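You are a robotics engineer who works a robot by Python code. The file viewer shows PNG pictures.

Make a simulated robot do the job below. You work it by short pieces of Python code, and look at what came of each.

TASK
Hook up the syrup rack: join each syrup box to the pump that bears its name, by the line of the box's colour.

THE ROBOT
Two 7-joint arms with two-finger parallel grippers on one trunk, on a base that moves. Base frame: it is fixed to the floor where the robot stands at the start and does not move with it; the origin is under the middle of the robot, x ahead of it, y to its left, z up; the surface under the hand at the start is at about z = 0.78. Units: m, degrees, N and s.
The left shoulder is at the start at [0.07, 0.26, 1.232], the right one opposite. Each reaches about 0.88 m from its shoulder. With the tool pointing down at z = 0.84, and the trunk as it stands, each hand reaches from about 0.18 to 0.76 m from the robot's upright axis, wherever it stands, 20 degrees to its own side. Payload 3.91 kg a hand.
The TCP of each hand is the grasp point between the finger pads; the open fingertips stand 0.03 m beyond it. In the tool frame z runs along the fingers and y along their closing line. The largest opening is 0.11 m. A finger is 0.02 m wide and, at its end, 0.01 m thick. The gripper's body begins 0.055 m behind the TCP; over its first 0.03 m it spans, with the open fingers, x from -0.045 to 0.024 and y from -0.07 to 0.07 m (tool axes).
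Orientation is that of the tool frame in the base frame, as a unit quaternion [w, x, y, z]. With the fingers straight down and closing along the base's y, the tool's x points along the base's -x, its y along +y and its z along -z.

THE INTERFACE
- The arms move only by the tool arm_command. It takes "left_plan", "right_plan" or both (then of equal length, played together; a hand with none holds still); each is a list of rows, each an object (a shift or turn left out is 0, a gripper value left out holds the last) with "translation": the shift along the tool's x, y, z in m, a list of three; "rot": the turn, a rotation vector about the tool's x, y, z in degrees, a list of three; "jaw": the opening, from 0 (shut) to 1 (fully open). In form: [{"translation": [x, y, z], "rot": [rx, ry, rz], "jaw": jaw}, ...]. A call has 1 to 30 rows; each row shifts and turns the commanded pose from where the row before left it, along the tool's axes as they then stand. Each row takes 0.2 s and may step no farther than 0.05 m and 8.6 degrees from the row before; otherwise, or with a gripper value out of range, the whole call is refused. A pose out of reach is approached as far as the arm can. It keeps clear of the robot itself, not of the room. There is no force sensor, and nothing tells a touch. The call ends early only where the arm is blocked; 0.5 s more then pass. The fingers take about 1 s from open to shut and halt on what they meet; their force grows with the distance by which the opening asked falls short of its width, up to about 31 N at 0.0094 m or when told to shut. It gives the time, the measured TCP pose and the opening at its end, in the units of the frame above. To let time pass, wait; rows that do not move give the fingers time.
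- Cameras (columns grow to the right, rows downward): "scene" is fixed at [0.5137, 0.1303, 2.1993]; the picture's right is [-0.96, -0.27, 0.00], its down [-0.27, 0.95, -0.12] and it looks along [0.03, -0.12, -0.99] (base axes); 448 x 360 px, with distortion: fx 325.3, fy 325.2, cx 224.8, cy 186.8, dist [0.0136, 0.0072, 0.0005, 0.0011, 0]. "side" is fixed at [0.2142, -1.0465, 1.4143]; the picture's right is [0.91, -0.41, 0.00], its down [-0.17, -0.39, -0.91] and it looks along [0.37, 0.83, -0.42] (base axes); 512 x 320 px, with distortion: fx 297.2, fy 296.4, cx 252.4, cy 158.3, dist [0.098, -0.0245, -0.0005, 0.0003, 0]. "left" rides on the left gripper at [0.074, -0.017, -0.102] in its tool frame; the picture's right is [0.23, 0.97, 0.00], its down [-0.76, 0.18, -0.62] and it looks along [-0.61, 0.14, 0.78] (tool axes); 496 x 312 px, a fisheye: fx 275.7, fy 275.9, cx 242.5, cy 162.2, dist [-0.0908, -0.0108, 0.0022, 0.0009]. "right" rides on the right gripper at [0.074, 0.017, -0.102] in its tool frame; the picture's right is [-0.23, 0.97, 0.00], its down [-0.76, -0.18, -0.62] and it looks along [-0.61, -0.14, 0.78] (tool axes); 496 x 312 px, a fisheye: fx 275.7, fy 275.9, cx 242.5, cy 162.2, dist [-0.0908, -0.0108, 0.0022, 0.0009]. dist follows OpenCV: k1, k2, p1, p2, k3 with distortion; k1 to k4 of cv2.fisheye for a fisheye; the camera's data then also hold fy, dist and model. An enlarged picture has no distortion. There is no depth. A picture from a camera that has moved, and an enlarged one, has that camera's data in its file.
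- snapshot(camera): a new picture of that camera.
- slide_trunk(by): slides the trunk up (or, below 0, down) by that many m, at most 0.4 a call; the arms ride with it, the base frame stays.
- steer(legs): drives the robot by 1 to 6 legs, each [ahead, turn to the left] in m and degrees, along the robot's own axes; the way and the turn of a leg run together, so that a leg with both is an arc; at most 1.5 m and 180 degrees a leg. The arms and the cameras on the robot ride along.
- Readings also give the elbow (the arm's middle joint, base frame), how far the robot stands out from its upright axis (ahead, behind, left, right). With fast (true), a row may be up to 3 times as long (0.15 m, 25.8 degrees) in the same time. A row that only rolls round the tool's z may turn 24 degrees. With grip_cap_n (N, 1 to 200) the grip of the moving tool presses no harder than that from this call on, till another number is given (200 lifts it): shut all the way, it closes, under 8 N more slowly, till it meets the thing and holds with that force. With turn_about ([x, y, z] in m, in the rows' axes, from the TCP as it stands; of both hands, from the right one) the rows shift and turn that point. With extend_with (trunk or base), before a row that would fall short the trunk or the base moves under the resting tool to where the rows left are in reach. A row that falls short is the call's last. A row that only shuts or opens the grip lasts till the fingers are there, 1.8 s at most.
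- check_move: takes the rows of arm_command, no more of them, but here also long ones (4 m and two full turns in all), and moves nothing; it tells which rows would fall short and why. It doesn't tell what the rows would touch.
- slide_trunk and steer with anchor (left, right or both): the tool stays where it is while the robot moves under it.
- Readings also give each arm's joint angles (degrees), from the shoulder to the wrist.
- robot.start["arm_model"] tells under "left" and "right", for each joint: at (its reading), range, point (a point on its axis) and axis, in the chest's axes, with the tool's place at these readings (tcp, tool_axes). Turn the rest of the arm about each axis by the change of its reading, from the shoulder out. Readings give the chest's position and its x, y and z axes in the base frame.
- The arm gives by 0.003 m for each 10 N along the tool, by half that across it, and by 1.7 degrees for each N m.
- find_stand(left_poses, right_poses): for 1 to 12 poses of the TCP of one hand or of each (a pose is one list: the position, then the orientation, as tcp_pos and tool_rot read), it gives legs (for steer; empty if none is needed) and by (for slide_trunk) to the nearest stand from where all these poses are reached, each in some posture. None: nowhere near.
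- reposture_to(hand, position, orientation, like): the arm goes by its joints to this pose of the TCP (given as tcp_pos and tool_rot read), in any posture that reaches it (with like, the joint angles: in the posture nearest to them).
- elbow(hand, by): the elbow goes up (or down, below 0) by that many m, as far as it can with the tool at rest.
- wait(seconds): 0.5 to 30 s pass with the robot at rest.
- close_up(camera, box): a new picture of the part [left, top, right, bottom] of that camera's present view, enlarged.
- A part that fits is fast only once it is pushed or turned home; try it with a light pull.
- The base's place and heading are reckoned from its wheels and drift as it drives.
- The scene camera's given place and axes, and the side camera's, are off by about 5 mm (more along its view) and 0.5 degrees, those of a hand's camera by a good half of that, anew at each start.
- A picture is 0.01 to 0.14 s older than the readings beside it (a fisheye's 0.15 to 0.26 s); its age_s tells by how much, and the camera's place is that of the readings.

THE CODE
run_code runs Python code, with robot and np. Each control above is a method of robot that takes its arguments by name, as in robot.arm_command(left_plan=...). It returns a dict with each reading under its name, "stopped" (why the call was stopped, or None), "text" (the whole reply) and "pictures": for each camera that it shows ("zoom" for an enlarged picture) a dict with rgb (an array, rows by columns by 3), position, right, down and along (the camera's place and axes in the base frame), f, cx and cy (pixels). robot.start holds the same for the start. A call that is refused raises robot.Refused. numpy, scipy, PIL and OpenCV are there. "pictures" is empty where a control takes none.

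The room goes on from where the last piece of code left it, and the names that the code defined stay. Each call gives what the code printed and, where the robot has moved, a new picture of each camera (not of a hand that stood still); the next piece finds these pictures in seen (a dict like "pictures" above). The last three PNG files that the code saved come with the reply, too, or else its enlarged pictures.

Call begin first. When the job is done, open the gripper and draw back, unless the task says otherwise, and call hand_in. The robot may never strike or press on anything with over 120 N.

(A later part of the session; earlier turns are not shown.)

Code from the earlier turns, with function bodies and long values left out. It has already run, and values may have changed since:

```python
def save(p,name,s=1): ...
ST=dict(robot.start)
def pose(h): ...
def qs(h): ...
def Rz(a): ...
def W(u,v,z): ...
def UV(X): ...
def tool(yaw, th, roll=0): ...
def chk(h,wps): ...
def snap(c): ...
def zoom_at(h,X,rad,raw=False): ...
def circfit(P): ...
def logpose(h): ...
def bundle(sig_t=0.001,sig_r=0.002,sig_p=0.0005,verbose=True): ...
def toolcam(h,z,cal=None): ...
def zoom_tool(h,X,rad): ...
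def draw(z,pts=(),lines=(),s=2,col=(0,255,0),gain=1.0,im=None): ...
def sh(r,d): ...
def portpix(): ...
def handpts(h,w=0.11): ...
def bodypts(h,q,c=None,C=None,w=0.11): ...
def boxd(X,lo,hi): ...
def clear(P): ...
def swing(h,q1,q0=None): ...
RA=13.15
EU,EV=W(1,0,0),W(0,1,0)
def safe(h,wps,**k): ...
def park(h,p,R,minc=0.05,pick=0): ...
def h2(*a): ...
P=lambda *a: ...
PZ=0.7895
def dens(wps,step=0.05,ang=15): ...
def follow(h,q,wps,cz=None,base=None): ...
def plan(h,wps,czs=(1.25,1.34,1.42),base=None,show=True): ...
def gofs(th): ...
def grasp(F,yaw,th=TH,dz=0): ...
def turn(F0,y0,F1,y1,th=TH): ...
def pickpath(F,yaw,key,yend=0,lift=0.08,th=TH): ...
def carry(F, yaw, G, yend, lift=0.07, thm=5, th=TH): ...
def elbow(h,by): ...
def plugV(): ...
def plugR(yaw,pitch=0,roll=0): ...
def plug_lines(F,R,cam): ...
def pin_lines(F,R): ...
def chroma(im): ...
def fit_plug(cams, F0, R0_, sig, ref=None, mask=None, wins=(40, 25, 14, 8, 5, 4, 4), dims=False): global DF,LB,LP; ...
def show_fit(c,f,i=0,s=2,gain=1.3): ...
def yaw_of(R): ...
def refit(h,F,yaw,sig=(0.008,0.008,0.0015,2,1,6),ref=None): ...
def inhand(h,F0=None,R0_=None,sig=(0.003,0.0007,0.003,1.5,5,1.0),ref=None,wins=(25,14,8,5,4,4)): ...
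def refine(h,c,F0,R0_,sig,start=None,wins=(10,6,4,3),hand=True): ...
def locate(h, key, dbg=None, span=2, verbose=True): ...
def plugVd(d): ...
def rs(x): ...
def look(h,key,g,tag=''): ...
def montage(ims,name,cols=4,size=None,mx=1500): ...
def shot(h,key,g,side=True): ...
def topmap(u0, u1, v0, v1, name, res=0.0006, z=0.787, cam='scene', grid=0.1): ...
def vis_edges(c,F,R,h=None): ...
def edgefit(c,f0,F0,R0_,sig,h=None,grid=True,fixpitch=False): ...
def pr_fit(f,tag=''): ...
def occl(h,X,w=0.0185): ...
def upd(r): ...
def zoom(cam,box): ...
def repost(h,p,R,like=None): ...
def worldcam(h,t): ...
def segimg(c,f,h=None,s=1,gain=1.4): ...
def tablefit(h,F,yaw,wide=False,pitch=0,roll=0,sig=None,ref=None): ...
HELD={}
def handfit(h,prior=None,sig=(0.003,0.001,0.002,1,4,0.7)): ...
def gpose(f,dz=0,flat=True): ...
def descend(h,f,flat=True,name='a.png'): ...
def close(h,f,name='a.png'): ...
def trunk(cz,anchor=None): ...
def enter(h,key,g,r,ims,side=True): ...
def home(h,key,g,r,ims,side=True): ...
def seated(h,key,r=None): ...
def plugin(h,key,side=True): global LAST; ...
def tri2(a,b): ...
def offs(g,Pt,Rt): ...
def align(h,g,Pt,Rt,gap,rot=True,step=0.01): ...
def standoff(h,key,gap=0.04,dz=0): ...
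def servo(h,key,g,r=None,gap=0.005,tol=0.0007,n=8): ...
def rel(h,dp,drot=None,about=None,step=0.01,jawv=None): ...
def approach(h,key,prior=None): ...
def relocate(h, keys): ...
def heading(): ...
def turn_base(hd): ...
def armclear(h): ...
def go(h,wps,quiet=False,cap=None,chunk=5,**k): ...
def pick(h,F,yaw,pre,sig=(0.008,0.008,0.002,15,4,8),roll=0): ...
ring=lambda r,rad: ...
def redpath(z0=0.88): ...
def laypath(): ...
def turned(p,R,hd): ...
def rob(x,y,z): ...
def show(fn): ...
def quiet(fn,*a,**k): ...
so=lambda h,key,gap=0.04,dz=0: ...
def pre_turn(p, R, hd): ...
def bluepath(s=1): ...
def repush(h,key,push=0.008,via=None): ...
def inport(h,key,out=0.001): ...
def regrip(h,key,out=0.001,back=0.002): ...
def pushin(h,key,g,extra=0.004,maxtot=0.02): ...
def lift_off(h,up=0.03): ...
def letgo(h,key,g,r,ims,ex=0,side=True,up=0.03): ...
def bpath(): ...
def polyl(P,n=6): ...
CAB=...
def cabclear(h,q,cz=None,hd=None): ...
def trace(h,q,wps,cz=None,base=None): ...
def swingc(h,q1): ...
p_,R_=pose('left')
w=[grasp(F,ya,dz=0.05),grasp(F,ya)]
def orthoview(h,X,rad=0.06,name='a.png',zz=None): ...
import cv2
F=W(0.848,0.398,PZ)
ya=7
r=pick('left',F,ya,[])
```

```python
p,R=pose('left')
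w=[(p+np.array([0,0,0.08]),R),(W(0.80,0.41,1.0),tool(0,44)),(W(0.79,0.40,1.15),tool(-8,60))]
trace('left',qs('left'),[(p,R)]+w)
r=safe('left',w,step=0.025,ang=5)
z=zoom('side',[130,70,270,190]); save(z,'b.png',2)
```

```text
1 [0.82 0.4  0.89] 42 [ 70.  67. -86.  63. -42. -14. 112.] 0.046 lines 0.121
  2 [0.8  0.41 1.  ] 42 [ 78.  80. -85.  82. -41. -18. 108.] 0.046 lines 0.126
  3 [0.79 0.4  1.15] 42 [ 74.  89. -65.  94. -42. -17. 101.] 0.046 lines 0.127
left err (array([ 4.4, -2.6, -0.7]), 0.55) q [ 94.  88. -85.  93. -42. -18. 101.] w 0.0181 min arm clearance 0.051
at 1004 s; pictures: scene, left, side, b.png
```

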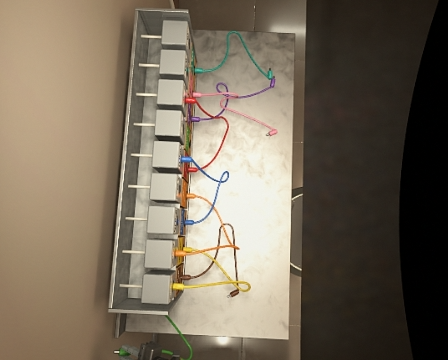

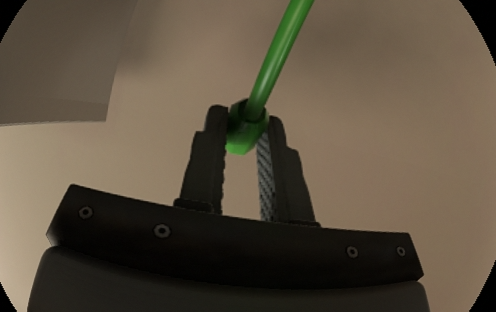

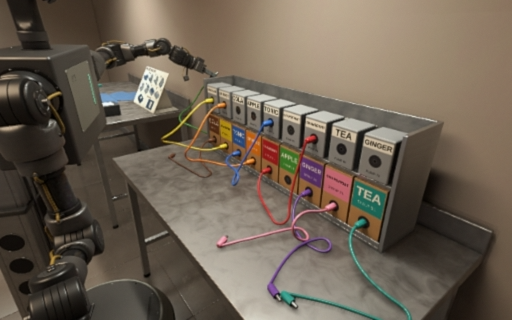

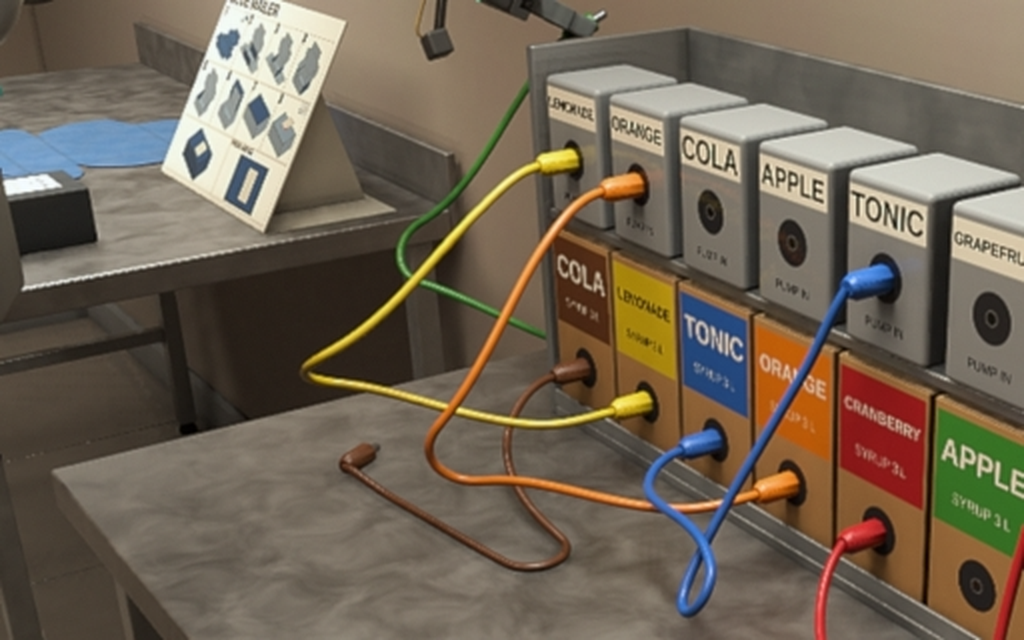

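```python
r=safe('left',[(W(0.79,0.39,1.17),tool(-10,68))],step=0.02,ang=4)
trunk(1.415)
p,R=pose('left')
w=[(W(0.80,0.37,1.45),tool(-12,82)),(W(0.78,0.37,1.55),tool(-12,87)),(W(0.68,0.37,1.7),tool(-15,88)),(W(0.58,0.25,1.79),tool(-32,88)),(W(0.55,-0.02,1.79),tool(-57,88))]
trace('left',qs('left'),[(p,R)]+w)
r=safe('left',w,step=0.015,ang=4)
z=zoom('side',[120,0,360,200]); save(z,'b.png',2)
```

```text
left err (array([-0.2, -0. , -0.1]), 0.18) q [ 92.  92. -86.  98. -30. -18.  98.] w 0.0181 min arm clearance 0.099
trunk None [ 0.002 -0.007  1.413]
  1 [0.8  0.37 1.45] 45 [ 49.  90. -32.  98. -25. -19.  95.] 0.219 lines 0.29
  2 [0.78 0.37 1.55] 44 [ 94.  88. -58.  97. -40. -20.  96.] 0.219 lines 0.346
  3 [0.68 0.37 1.7 ] 11 [144.  79. -76.  94. -73. -16. 104.] 0.219 lines 0.427
  4 [0.58 0.25 1.79] 5 [161.  66. -82.  96. -79.  -0. 118.] 0.219 lines 0.495
  5 [ 0.55 -0.02  1.79] 5 [142.  47. -75. 100. -57.  -1. 131.] 0.219 lines 0.513
left err (array([-1.1, -1.2,  0.4]), 0.41) q [140.  47. -72. 100. -60.  -2. 130.] w 0.0184 min arm clearance 0.259
at 1031 s; pictures: scene, right, left, side, b.png
```

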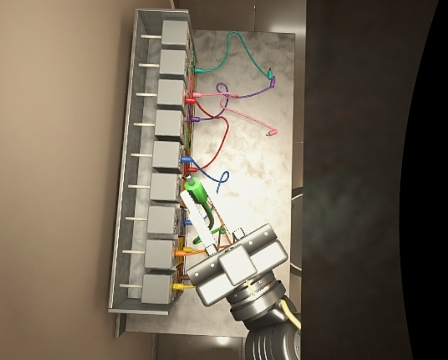

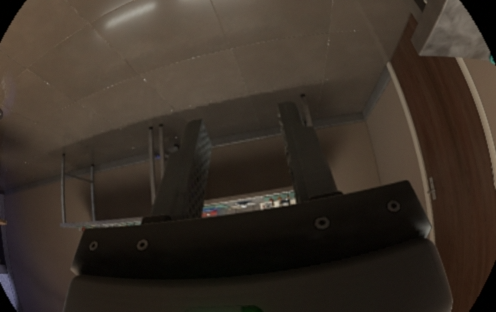

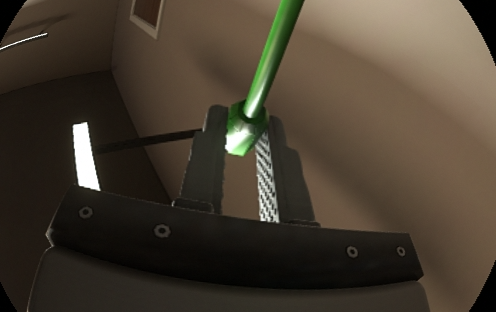

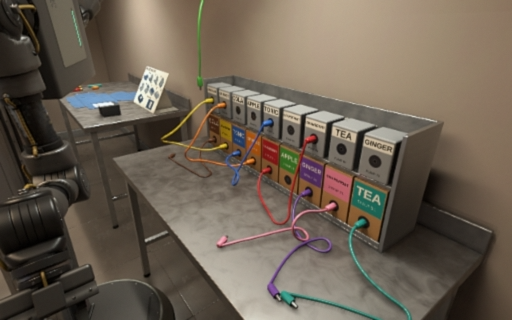

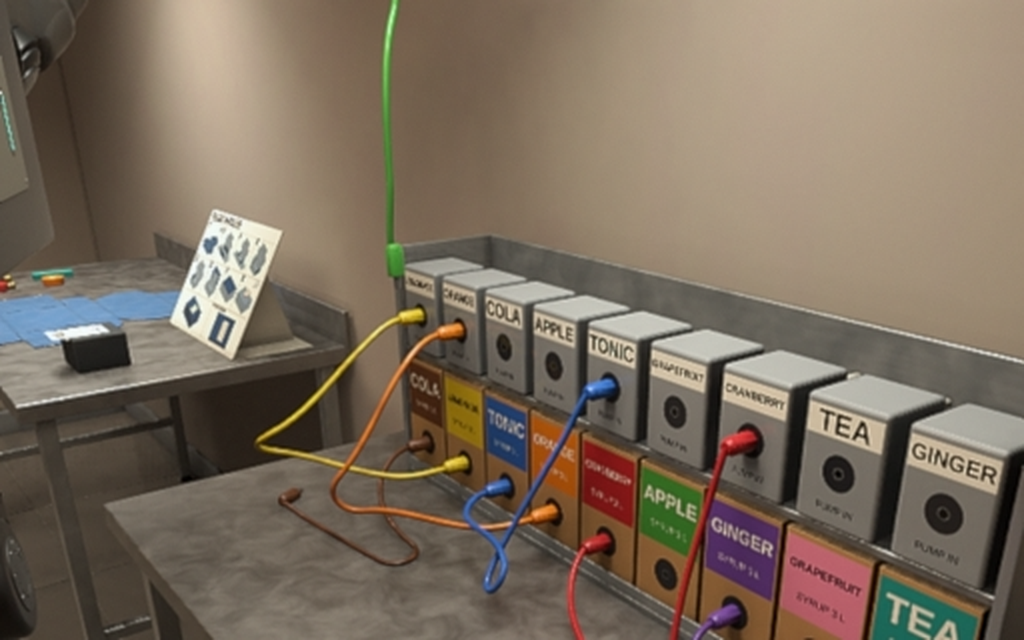

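```python
r=turn_base(5)
p,R=pose('left')
w=[(W(0.51,-0.1,1.78),tool(-55,88)),(W(0.47,-0.28,1.70),tool(-68,88)),(W(0.46,-0.33,1.53),tool(-70,84))]
w2=[(W(0.46,-0.35,1.46),tool(-70,80)),(W(0.44,-0.32,1.425),tool(-70,76)),(W(0.41,-0.26,1.38),tool(-70,68)),(W(0.39,-0.18,1.32),tool(-74,60)),(W(0.39,-0.11,1.18),tool(-74,48))]
trace('left',qs('left'),[(p,R)]+w+w2)
r=safe('left',w,step=0.02,ang=4)
robot.wait(seconds=3)
z=zoom('side',[120,60,360,260]); save(z,'b.png',2)
```

```text
steer None [0.001, -0.002, 4.3] 4.8
  1 [ 0.51 -0.1   1.78] 27 [134.  23. -71.  93. -50. -11. 133.] 0.525 lines 0.558
  2 [ 0.47 -0.28  1.7 ] 27 [126.   4. -76.  87. -34. -17. 127.] 0.491 lines 0.541
  3 [ 0.46 -0.33  1.53] 21 [111.  -2. -84.  96. -25. -31. 119.] 0.392 lines 0.473
  4 [ 0.46 -0.35  1.46] 18 [104.  -5. -86.  95. -24. -33. 114.] 0.349 lines 0.425
  5 [ 0.44 -0.32  1.42] 18 [103.  -2. -86. 103. -29. -37. 119.] 0.338 lines 0.415
  6 [ 0.41 -0.26  1.38] 18 [106.   2. -89. 116. -40. -39. 132.] 0.335 lines 0.415
  7 [ 0.39 -0.18  1.32] 14 [106.  11. -95. 130. -39. -36. 133.] 0.335 lines 0.386
  8 [ 0.39 -0.11  1.18] 12 [  88.   18. -101.  132.  -42.  -40.  120.] 0.247 lines 0.263
left err (array([ 0.9, -0.2, -0.9]), 0.28) q [112.  -1. -85.  96. -24. -31. 121.] w 0.0182 min arm clearance 0.398
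at 1056 s; pictures: scene, right, left, side, b.png
```

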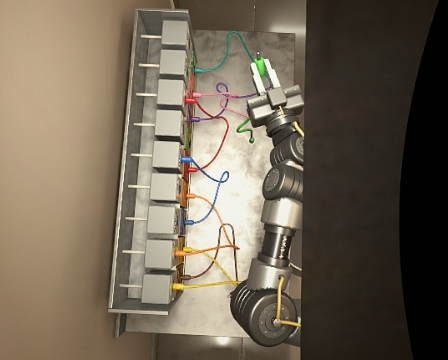

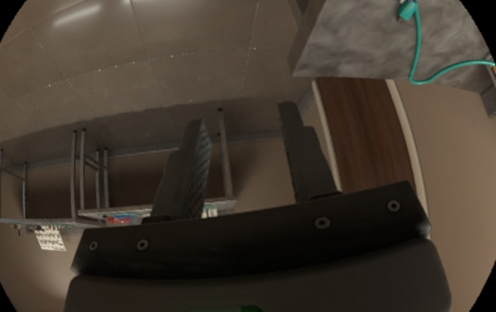

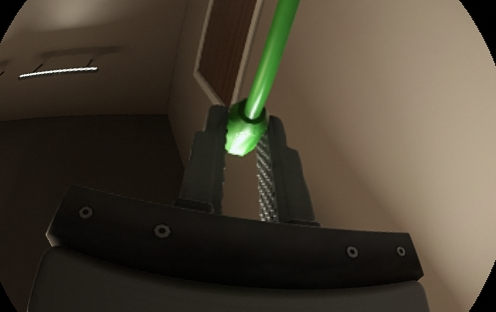

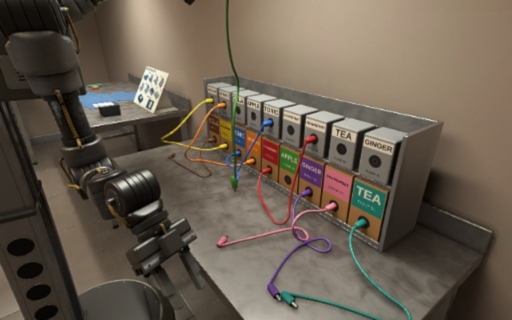

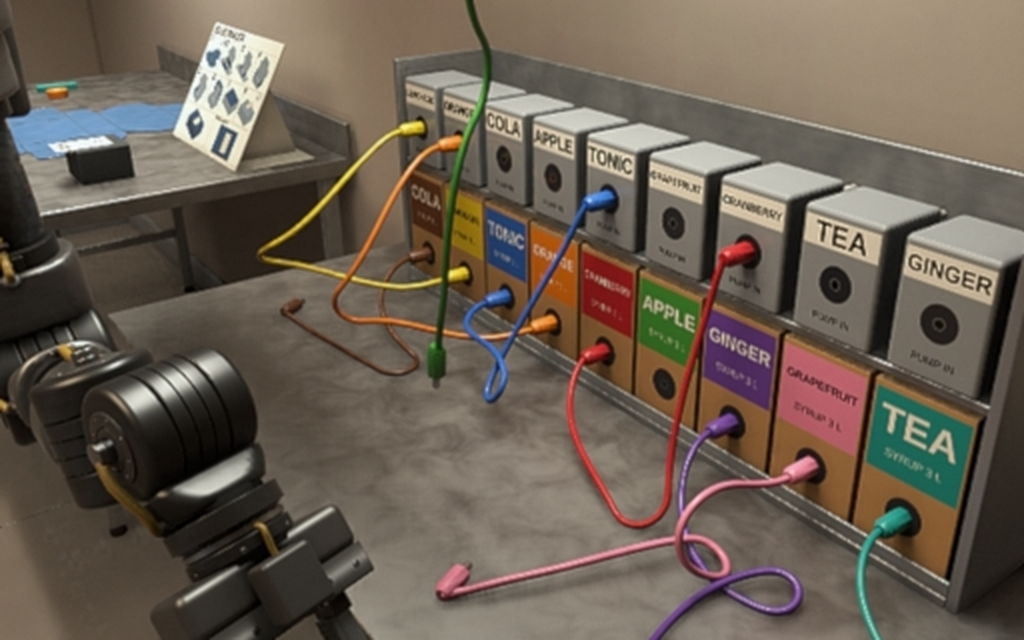

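```python
robot.wait(seconds=6)
r=safe('left',w2[:3],step=0.02)
z=zoom('side',[150,100,330,260]); save(z,'b.png',2)
```

```text
left err (array([-0.5,  1.2, -2.2]), 0.34) q [108.   2. -92. 117. -36. -39. 133.] w 0.0182 min arm clearance 0.365
at 1072 s; pictures: scene, left, side, b.png
```

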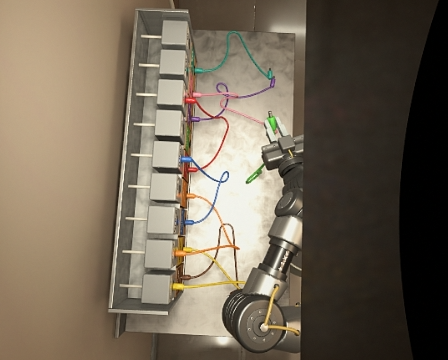

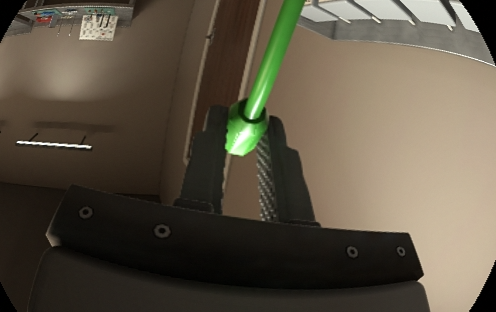

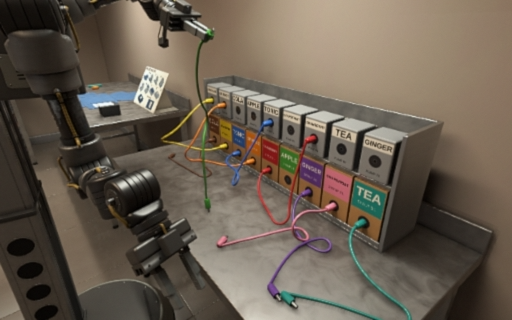

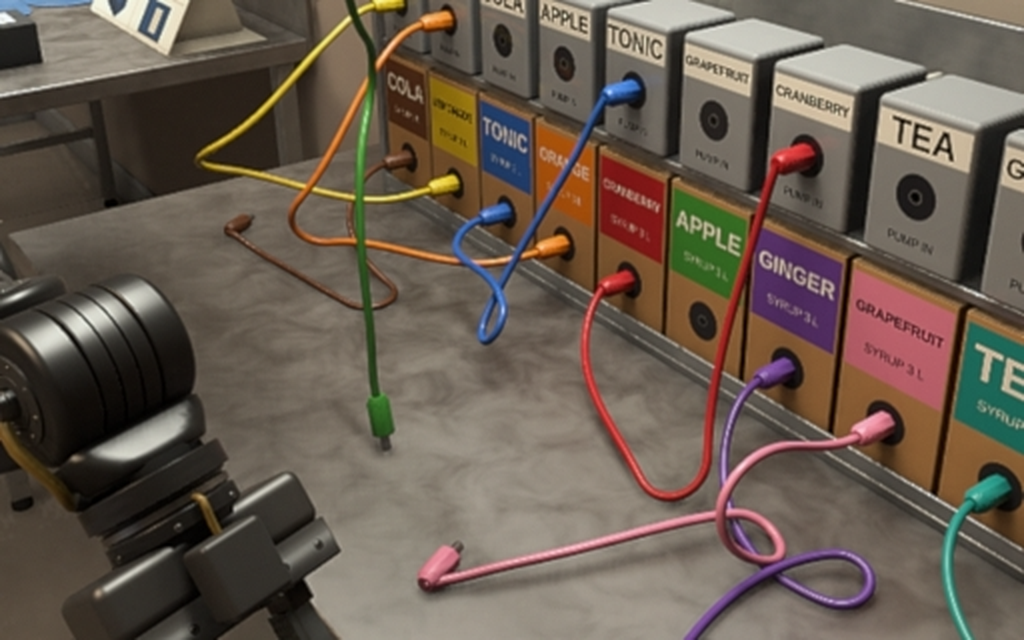

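```python
r=safe('left',w2[3:],step=0.025)
z=zoom('side',[150,100,330,260]); save(z,'b.png',2)
```

```text
left err (array([ 1.7,  1.1, -0.5]), 0.24) q [  91.   18. -105.  132.  -36.  -40.  119.] w 0.0182 min arm clearance 0.260
at 1076 s; pictures: scene, left, side, b.png
```

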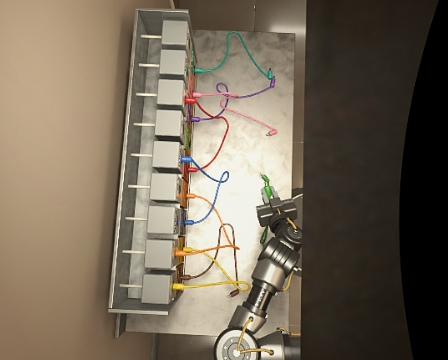

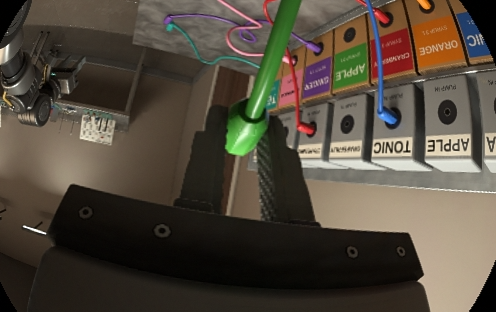

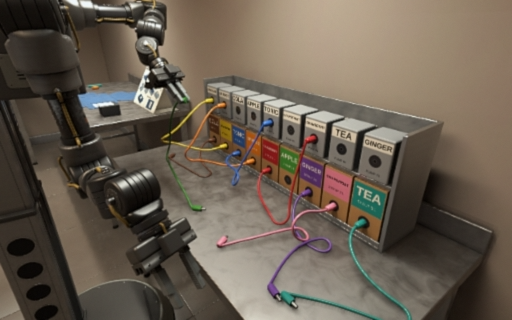

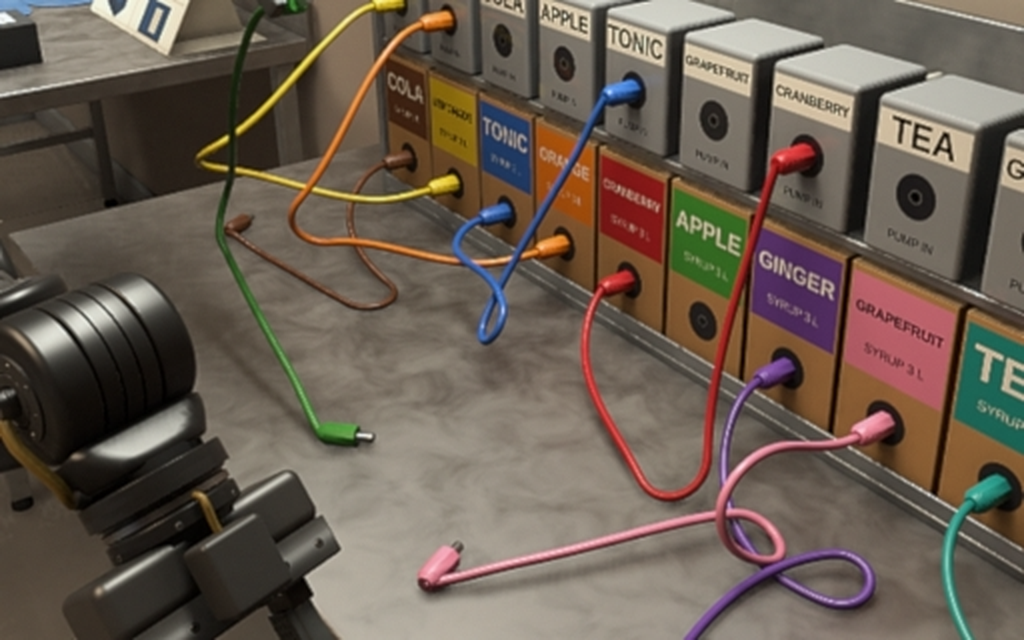

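```python
r=safe('left',[(W(0.44,-0.16,1.08),tool(-58,38)),(W(0.48,-0.22,1.02),tool(-45,34))],step=0.025)
r=robot.steer(legs=[[0,float(-15-heading())]],anchor='left'); upd(r); print(r['stopped'],heading(),UV(pose('left')[0]),qs('left'))
elbow('left',-0.15)
r=robot.steer(legs=[[0,float(-30-heading())]],anchor='left'); upd(r); print(r['stopped'],heading(),UV(pose('left')[0]),qs('left'))
z=zoom('side',[150,100,330,260]); save(z,'b.png',2)
```

```text
left err (array([-1.9, -1.8,  1.5]), 0.27) q [  80.  -10. -112.   84.  -48.  -36.  140.] w 0.0182 min arm clearance 0.220
None -14.709967526791688 [ 0.4797 -0.2193  1.0216] [  81.     9.9 -112.6  103.5  -57.1  -46.6  159.6]
elbow None [ 51.  13. -67. 100. -82. -64. 137.] [0.4413 0.2045 1.1899]
None -29.740146851657915 [ 0.481  -0.2159  1.0219] [ 64.7  28.9 -89.9 116.1 -83.5 -58.8 171.2]
at 1088 s; pictures: scene, right, left, side, b.png
```

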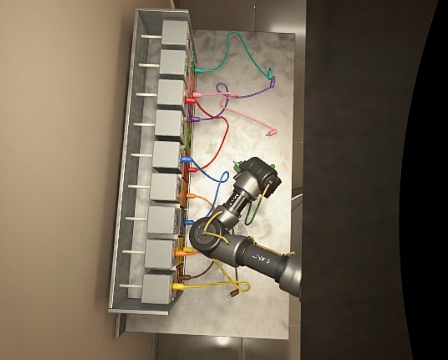

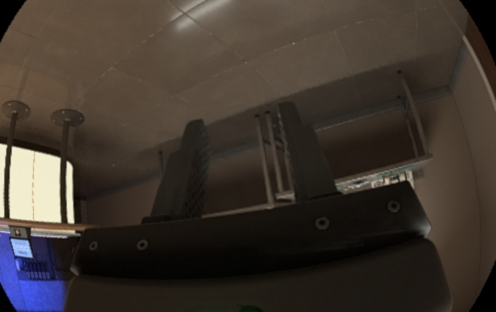

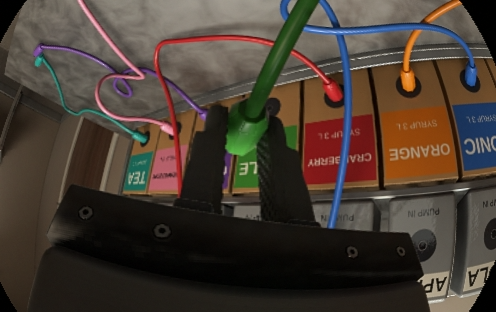

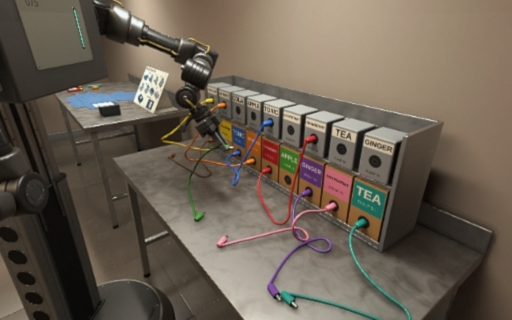

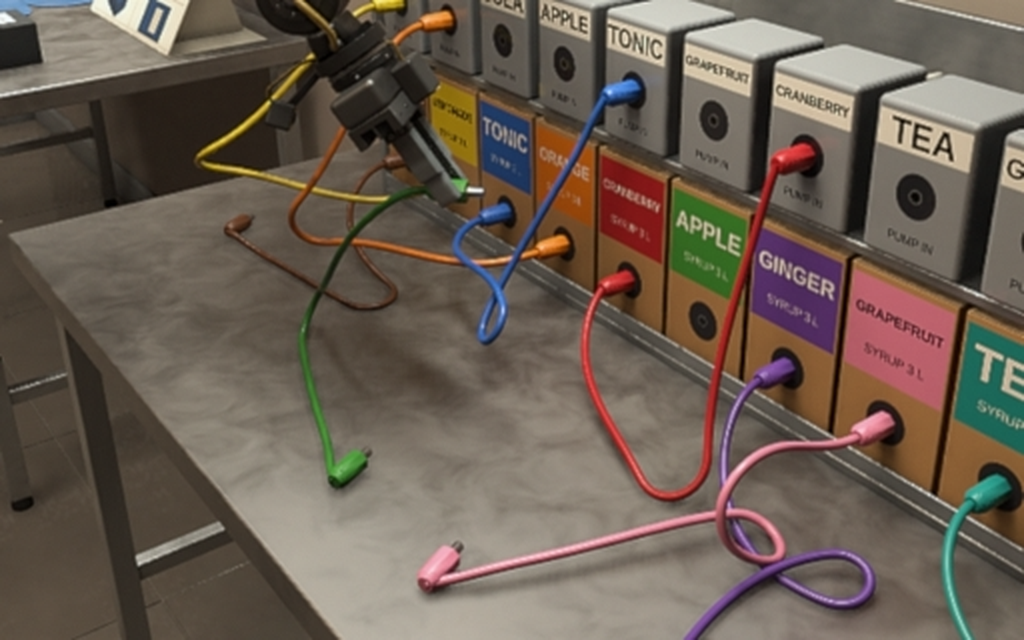

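```python
CAB=np.vstack([CAB,polyl([(0.69,-0.23,1.056),(0.65,-0.23,1.056),(0.60,-0.19,0.96),(0.55,-0.18,0.86)]),polyl([(0.69,-0.45,1.056),(0.65,-0.45,1.056),(0.6,-0.44,0.94),(0.56,-0.46,0.83)])])
r=safe('left',[(W(0.50,-0.30,0.96),tool(-52,38))],step=0.025)
elbow('left',-0.2)
HELD['left']=handfit('left',HELD['left'],sig=(0.003,0.001,0.003,1,8,0.7))
p,R=pose('left')
w=[(W(0.55,-0.335,0.94),tool(-15,35)),so('left',('b',5),0.05,0.03),so('left',('b',5),0.045),so('left',('b',5),-0.022)]
trace('left',qs('left'),[(p,R)]+w); print(chk('left',w))
```

```text
left err (array([-1.1, -1.9,  0.4]), 0.32) q [ 62.  26. -98.  96. -37. -55. 124.] w 0.0182 min arm clearance 0.098
elbow None [ 12.   5. -28.  98.   8. -70.  12.] [0.293  0.1462 1.0511]
  hand 0.93 tip [ 42.    0.2 -20.1] mid [ 12.7   0.2 -19.9] yaw,pitch [ 0.2 -0.3] w 0.0182
  1 [ 0.55 -0.34  0.94] 34 [ 40.  11. -56.  73. -27. -80. 104.] 0.155 lines 0.053
  2 [ 0.6  -0.34  0.9 ] 27 [ 46.   4. -57.  48. -18. -72. 106.] 0.122 lines 0.029
  3 [ 0.61 -0.34  0.87] 24 [ 46.   1. -59.  37. -12. -65. 102.] 0.117 lines 0.027
  4 [ 0.67 -0.34  0.87] -1 [ 49.  -2. -54.  25.  -5. -57.  91.] 0 lines 0.027
left hand would fall short: row 5 (row 5: the arm is stretched; short by 0.02 m and 0.0 degrees; the last pose is in reach with the trunk moved by -0.15 m; with extend_with the robot looks for a place from which the rows are in reach)
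at 1092 s; pictures: scene, left, side, 2081_zoom.png
```

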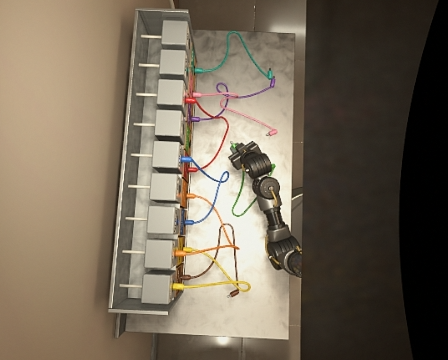

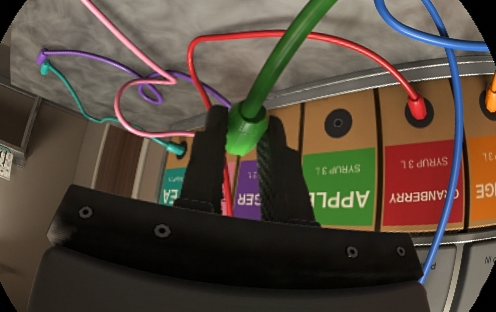

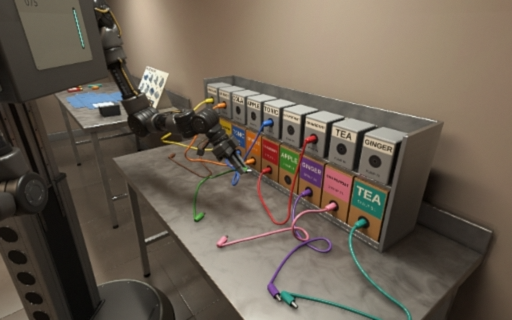

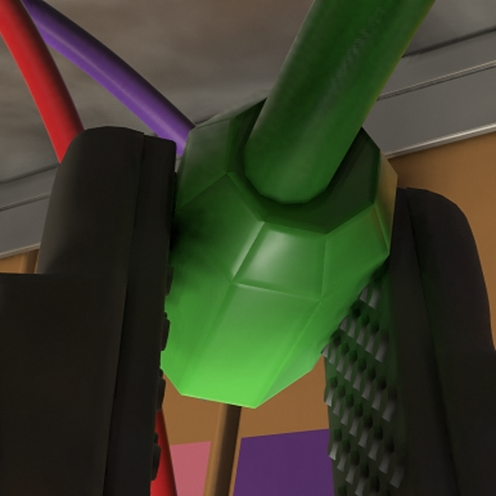

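```python
trunk(1.33,anchor='left')
p,R=pose('left')
w=[(W(0.55,-0.335,0.94),tool(-15,35)),so('left',('b',5),0.055,0.025),so('left',('b',5),0.045),so('left',('b',5),-0.022)]
trace('left',qs('left'),[(p,R)]+w); print(chk('left',w))
r=safe('left',w[:2],step=0.02)
dbg=[]; r=locate('left',('b',5),dbg=dbg); montage(dbg,'a.png',size=375)
```

```text
trunk None [ 0.002 -0.007  1.332]
  1 [ 0.55 -0.34  0.94] 21 [ 37.  10. -51.  86.   7. -94.  65.] 0.174 lines 0.053
  2 [ 0.6  -0.34  0.9 ] 21 [ 44.   6. -46.  65. -25. -88. 104.] 0.121 lines 0.032
  3 [ 0.61 -0.34  0.87] 21 [ 46.   6. -50.  58. -27. -81. 108.] 0.111 lines 0.027
  4 [ 0.67 -0.34  0.87] 21 [ 52.   6. -49.  43. -22. -71. 100.] 0.05 lines 0.025
every row is in reach
left err (array([ 0.8, -1.9, -1.3]), 0.46) q [ 41.   2. -51.  63.  31. -87.  55.] w 0.0182 min arm clearance 0.127
  locate [(3, 97, [1.2, -0.1, 1.1]), (4, 97, [3.7, 1.4, 1.2]), (6, 100, [8.0, 2.2, 1.8]), (7, 96, [10.1, 1.8, 2.1])] -> [6.4 2.2 1.3] [-0.24 -0.04  0.82]
at 1098 s; pictures: scene, right, left, side, a.png
```

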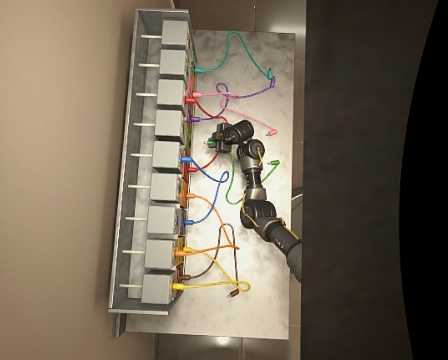

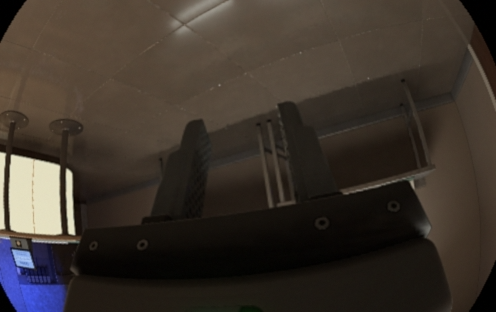

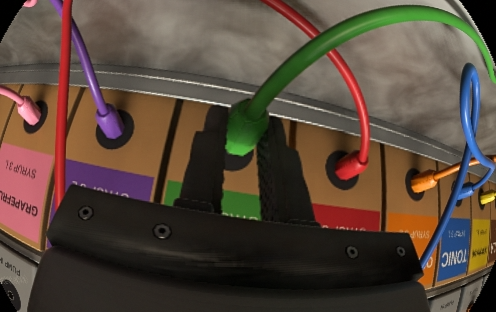

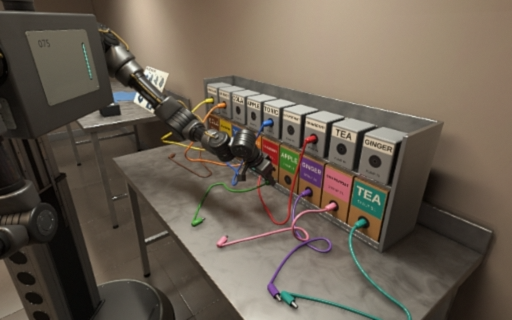

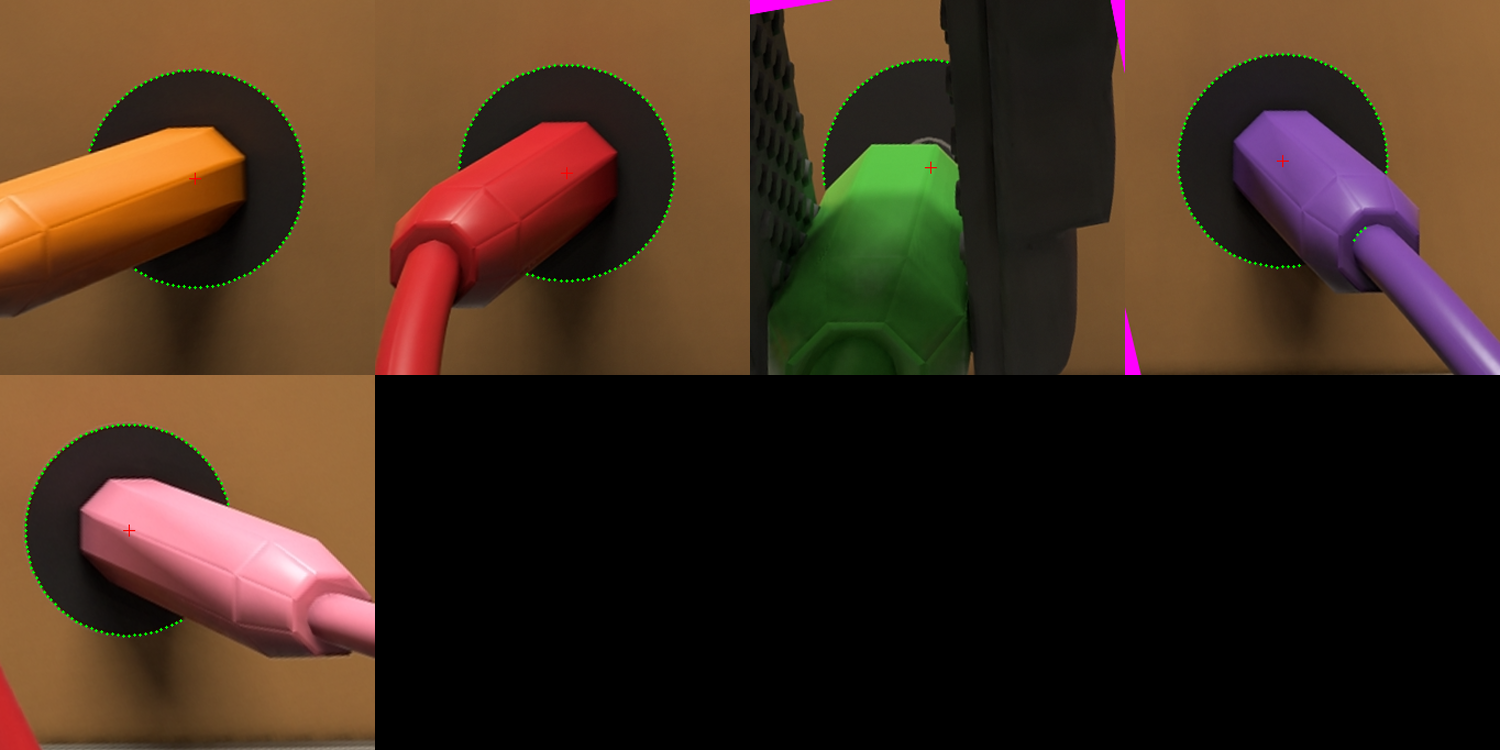

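```python
r=safe('left',[standoff('left',('b',5),0.034)],step=0.02)
if r: r=plugin('left',('b',5))
print(UV(pose('left')[0]),qs('left'))
```

```text
tool tilt 33.3, clearance at home: fingers 2.0 body 19.5 mm
left err (array([-0.4,  0.7,  1.1]), 0.28) q [ 41.   1. -46.  56.  28. -80.  54.] w 0.0182 min arm clearance 0.105
  hand 0.92 tip [ 42.4   0.  -20.2] mid [ 13.1   0.2 -20.1] yaw,pitch [-0.3 -0.1] w 0.0182
  locate [(3, 97, [0.2, -0.5, 2.7]), (4, 96, [2.8, 1.3, 2.3]), (5, 46, [3.3, 1.6, 2.6]), (6, 96, [7.4, 2.2, 1.8])] -> [5.7 2.1 1.9] [0.02 0.   0.87]
start [-39.8  -1.   -1. ] [-1.2  0.1] [ 41.   1. -46.  56.  28. -80.  54.]
  hand 0.94 tip [ 42.    0.  -20.1] mid [ 12.7   0.1 -20. ] yaw,pitch [-0.2 -0.3] w 0.0182
  at tip offset mm [-18.5  -0.7   1.2] ang [ 0.1 -0.1]
  at tip offset mm [-4.8  0.3 -0.1] ang [-0.  0.]
  entered tip offset mm [ 4.5 -0.  -0.1] ang [ 0.3 -0.2]
  hand 0.92 tip [ 41.9  -0.  -20.1] mid [ 12.6   0.1 -19.9] yaw,pitch [-0.2 -0.4] w 0.0182
  by new fit [ 4.3 -0.1 -0.1] [ 0.3 -0.3]
  pushed tip offset mm [12.7  0.  -0. ] ang [ 0.2 -0.6]
  pushed more tip offset mm [15.6 -0.  -0.1] ang [ 0.2 -0.7]
  hand 0.93 tip [ 42.2   0.1 -20.2] mid [ 12.9   0.2 -20.1] yaw,pitch [-0.2 -0.3] w 0.0182
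  by new fit [15.6 -0.  -0.2]
  in port: face mm [ 0.6  0.1 -0.2] ang [0.44 0.2  0.21] fit 0.99
  after light pull:
  in port: face mm [ 0.3  0.1 -0.3] ang [-0.33 -0.81  0.2 ] fit 1.01
  seated ('b', 5) face offset mm [ 0.05  0.12 -0.18] ang [-0.08 -0.74  0.19] 1.02
ok True
[ 0.6496 -0.3376  0.9022] [ 43.5   1.9 -42.4  55.6  26.7 -81.8  51.7]
at 1112 s; pictures: scene, left, side, a.png
```

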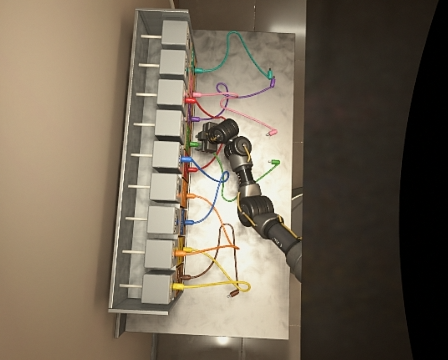

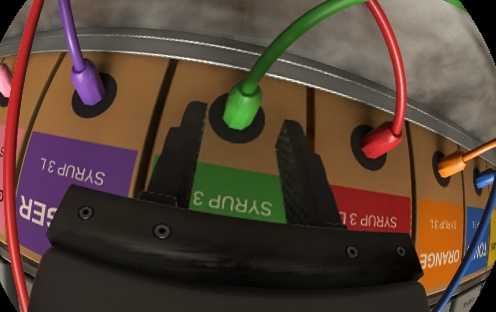

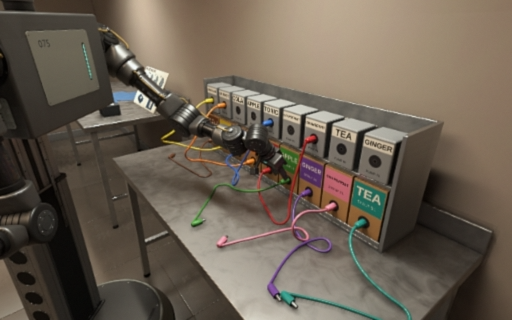

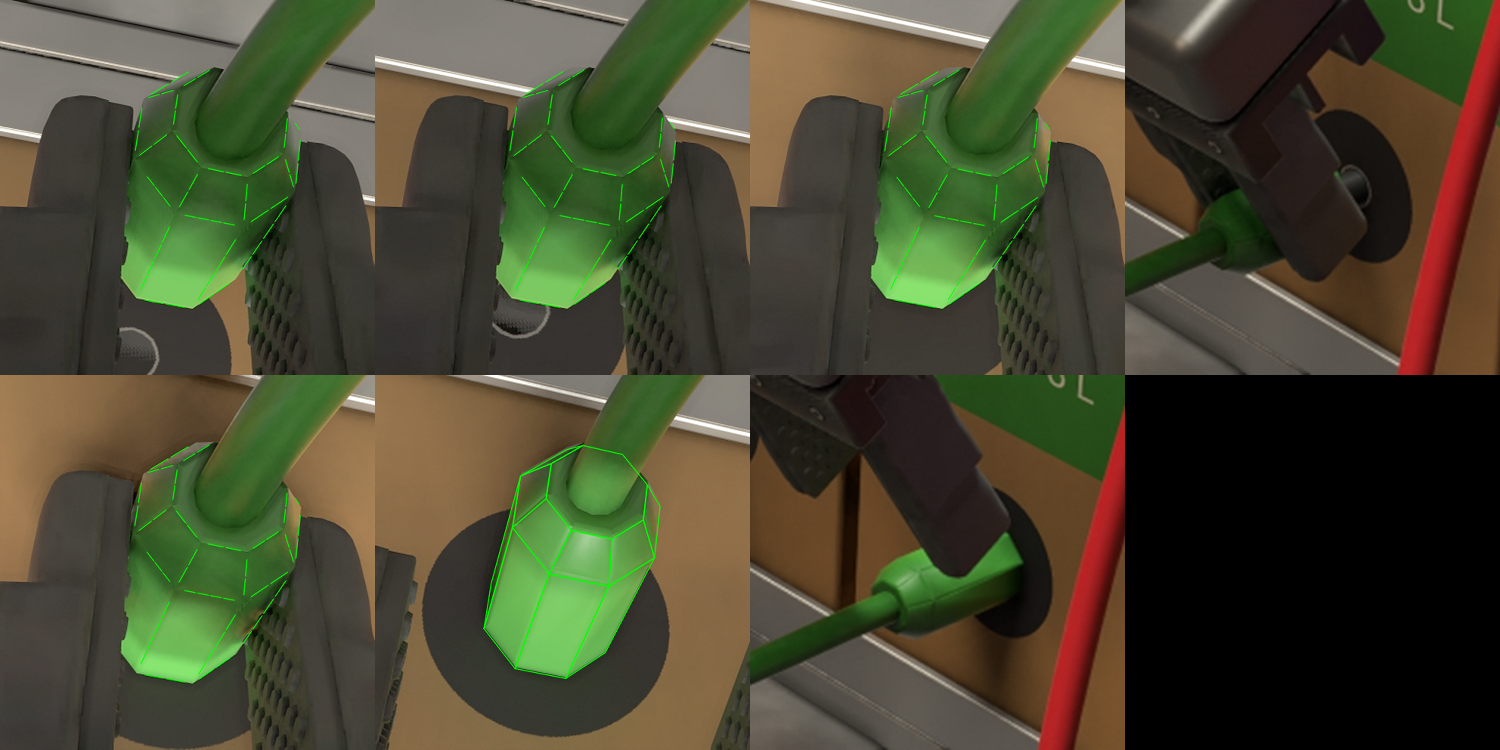

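```python
ims=[]
for k in (3,4,6,7):
    try: print(k,end=''); ims.append(inport('left',('b',k))[4])
    except Exception as e: print(repr(e))
p,R=pose('left')
r=safe('left',[(p-0.04*EU+np.array([0,0,0.05]),R),(W(0.54,-0.34,1.0),tool(-10,36))],step=0.025)
trunk(1.415)
r=safe('left',[(W(0.55,-0.2,1.13),tool(-15,45))])
topmap(0.2,0.8,-0.6,0.3,'a.png')
```

```text
3  in port: face mm [ 0.1  1.  -0.3] ang [-3.61 -0.6   0.02] fit 0.98
4  in port: face mm [-0.9 -0.  -0. ] ang [0.92 0.24 1.17] fit 1.01
6  in port: face mm [-0.2 -0.2 -0.2] ang [-1.   -0.17  0.39] fit 1.02
7  in port: face mm [ 1.7 -0.4 -0.5] ang [-2.49  0.21  1.19] fit 0.76
left err (array([-1.4,  0.4, -1.4]), 0.46) q [  47.   10.  -64.   89.   32. -106.   55.] w 0.0413 min arm clearance 0.154
trunk None [ 0.002 -0.008  1.415]
left err (array([-0.8, -1.7, -0.7]), 0.19) q [  47.   35.  -72.  123.   27. -112.   66.] w 0.0413 min arm clearance 0.091
at 1118 s; pictures: scene, right, left, side, a.png
```

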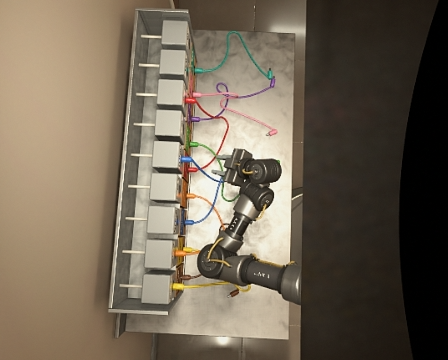

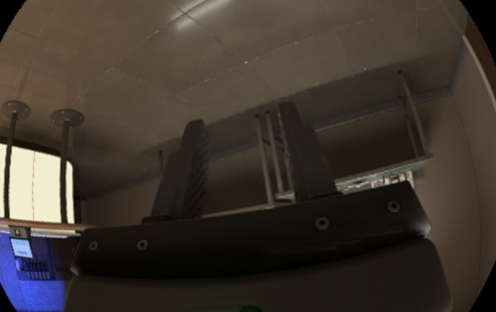

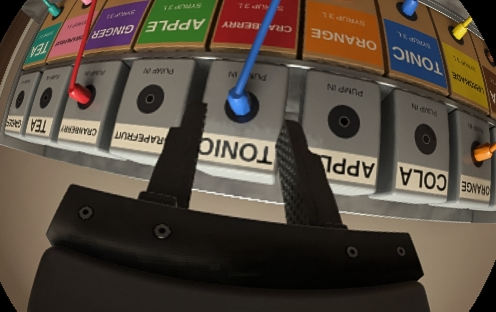

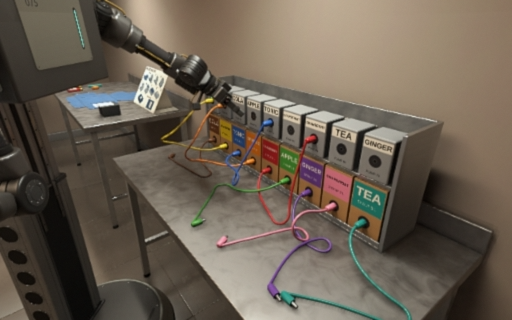

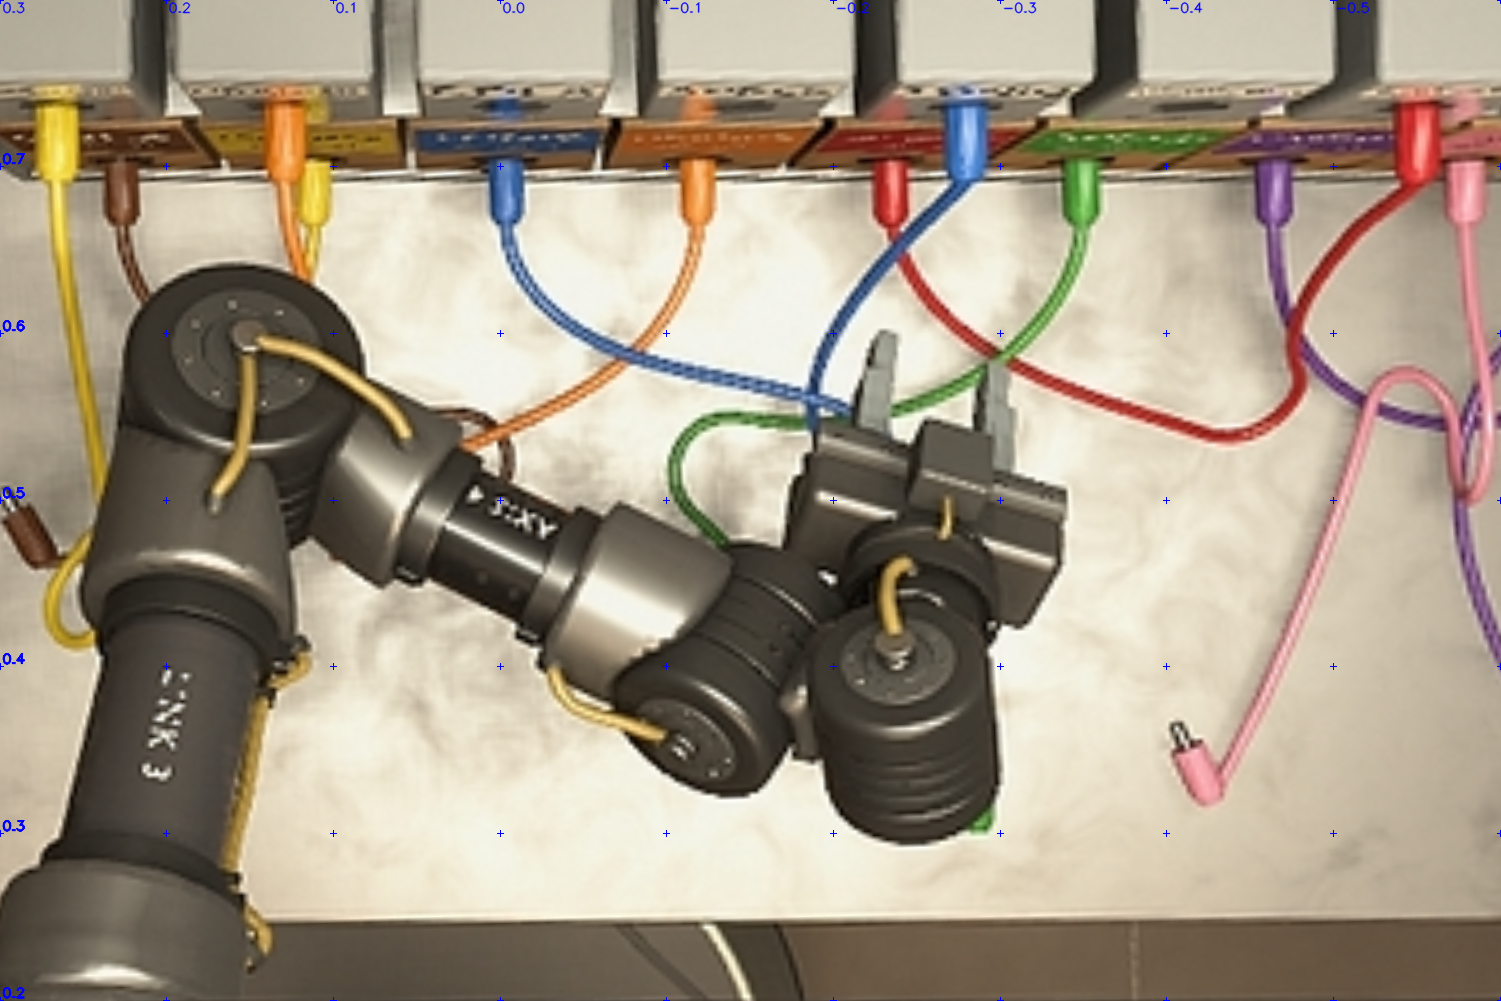

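```python
print(UV(ST['left_elbow']))
p,R=pose('left')
w=[(W(0.50,-0.4,1.1),tool(-40,42)),(W(0.38,-0.56,1.08),tool(-70,42))]
trace('left',qs('left'),[(p,R)]+w)
r=safe('left',w)
topmap(0.22,0.62,-0.55,-0.05,'a.png',res=0.0005)
z=zoom('side',[170,170,260,260]); save(z,'b.png',2)
```

```text
[0.5361 0.1099 1.2004]
  1 [ 0.5 -0.4  1.1] 4 [ 39.   5. -48.  94.   1. -89.  49.] 0.125 lines 0.082
  2 [ 0.38 -0.56  1.08] 4 [ 65.  -9. -73.  58. -42. -48.  92.] 0.125 lines 0.117
left err (array([-0.4,  2.6,  0.8]), 0.2) q [ 52. -11. -52.  62. -29. -61.  61.] w 0.0413 min arm clearance 0.179
at 1123 s; pictures: scene, left, side, a.png, b.png
```

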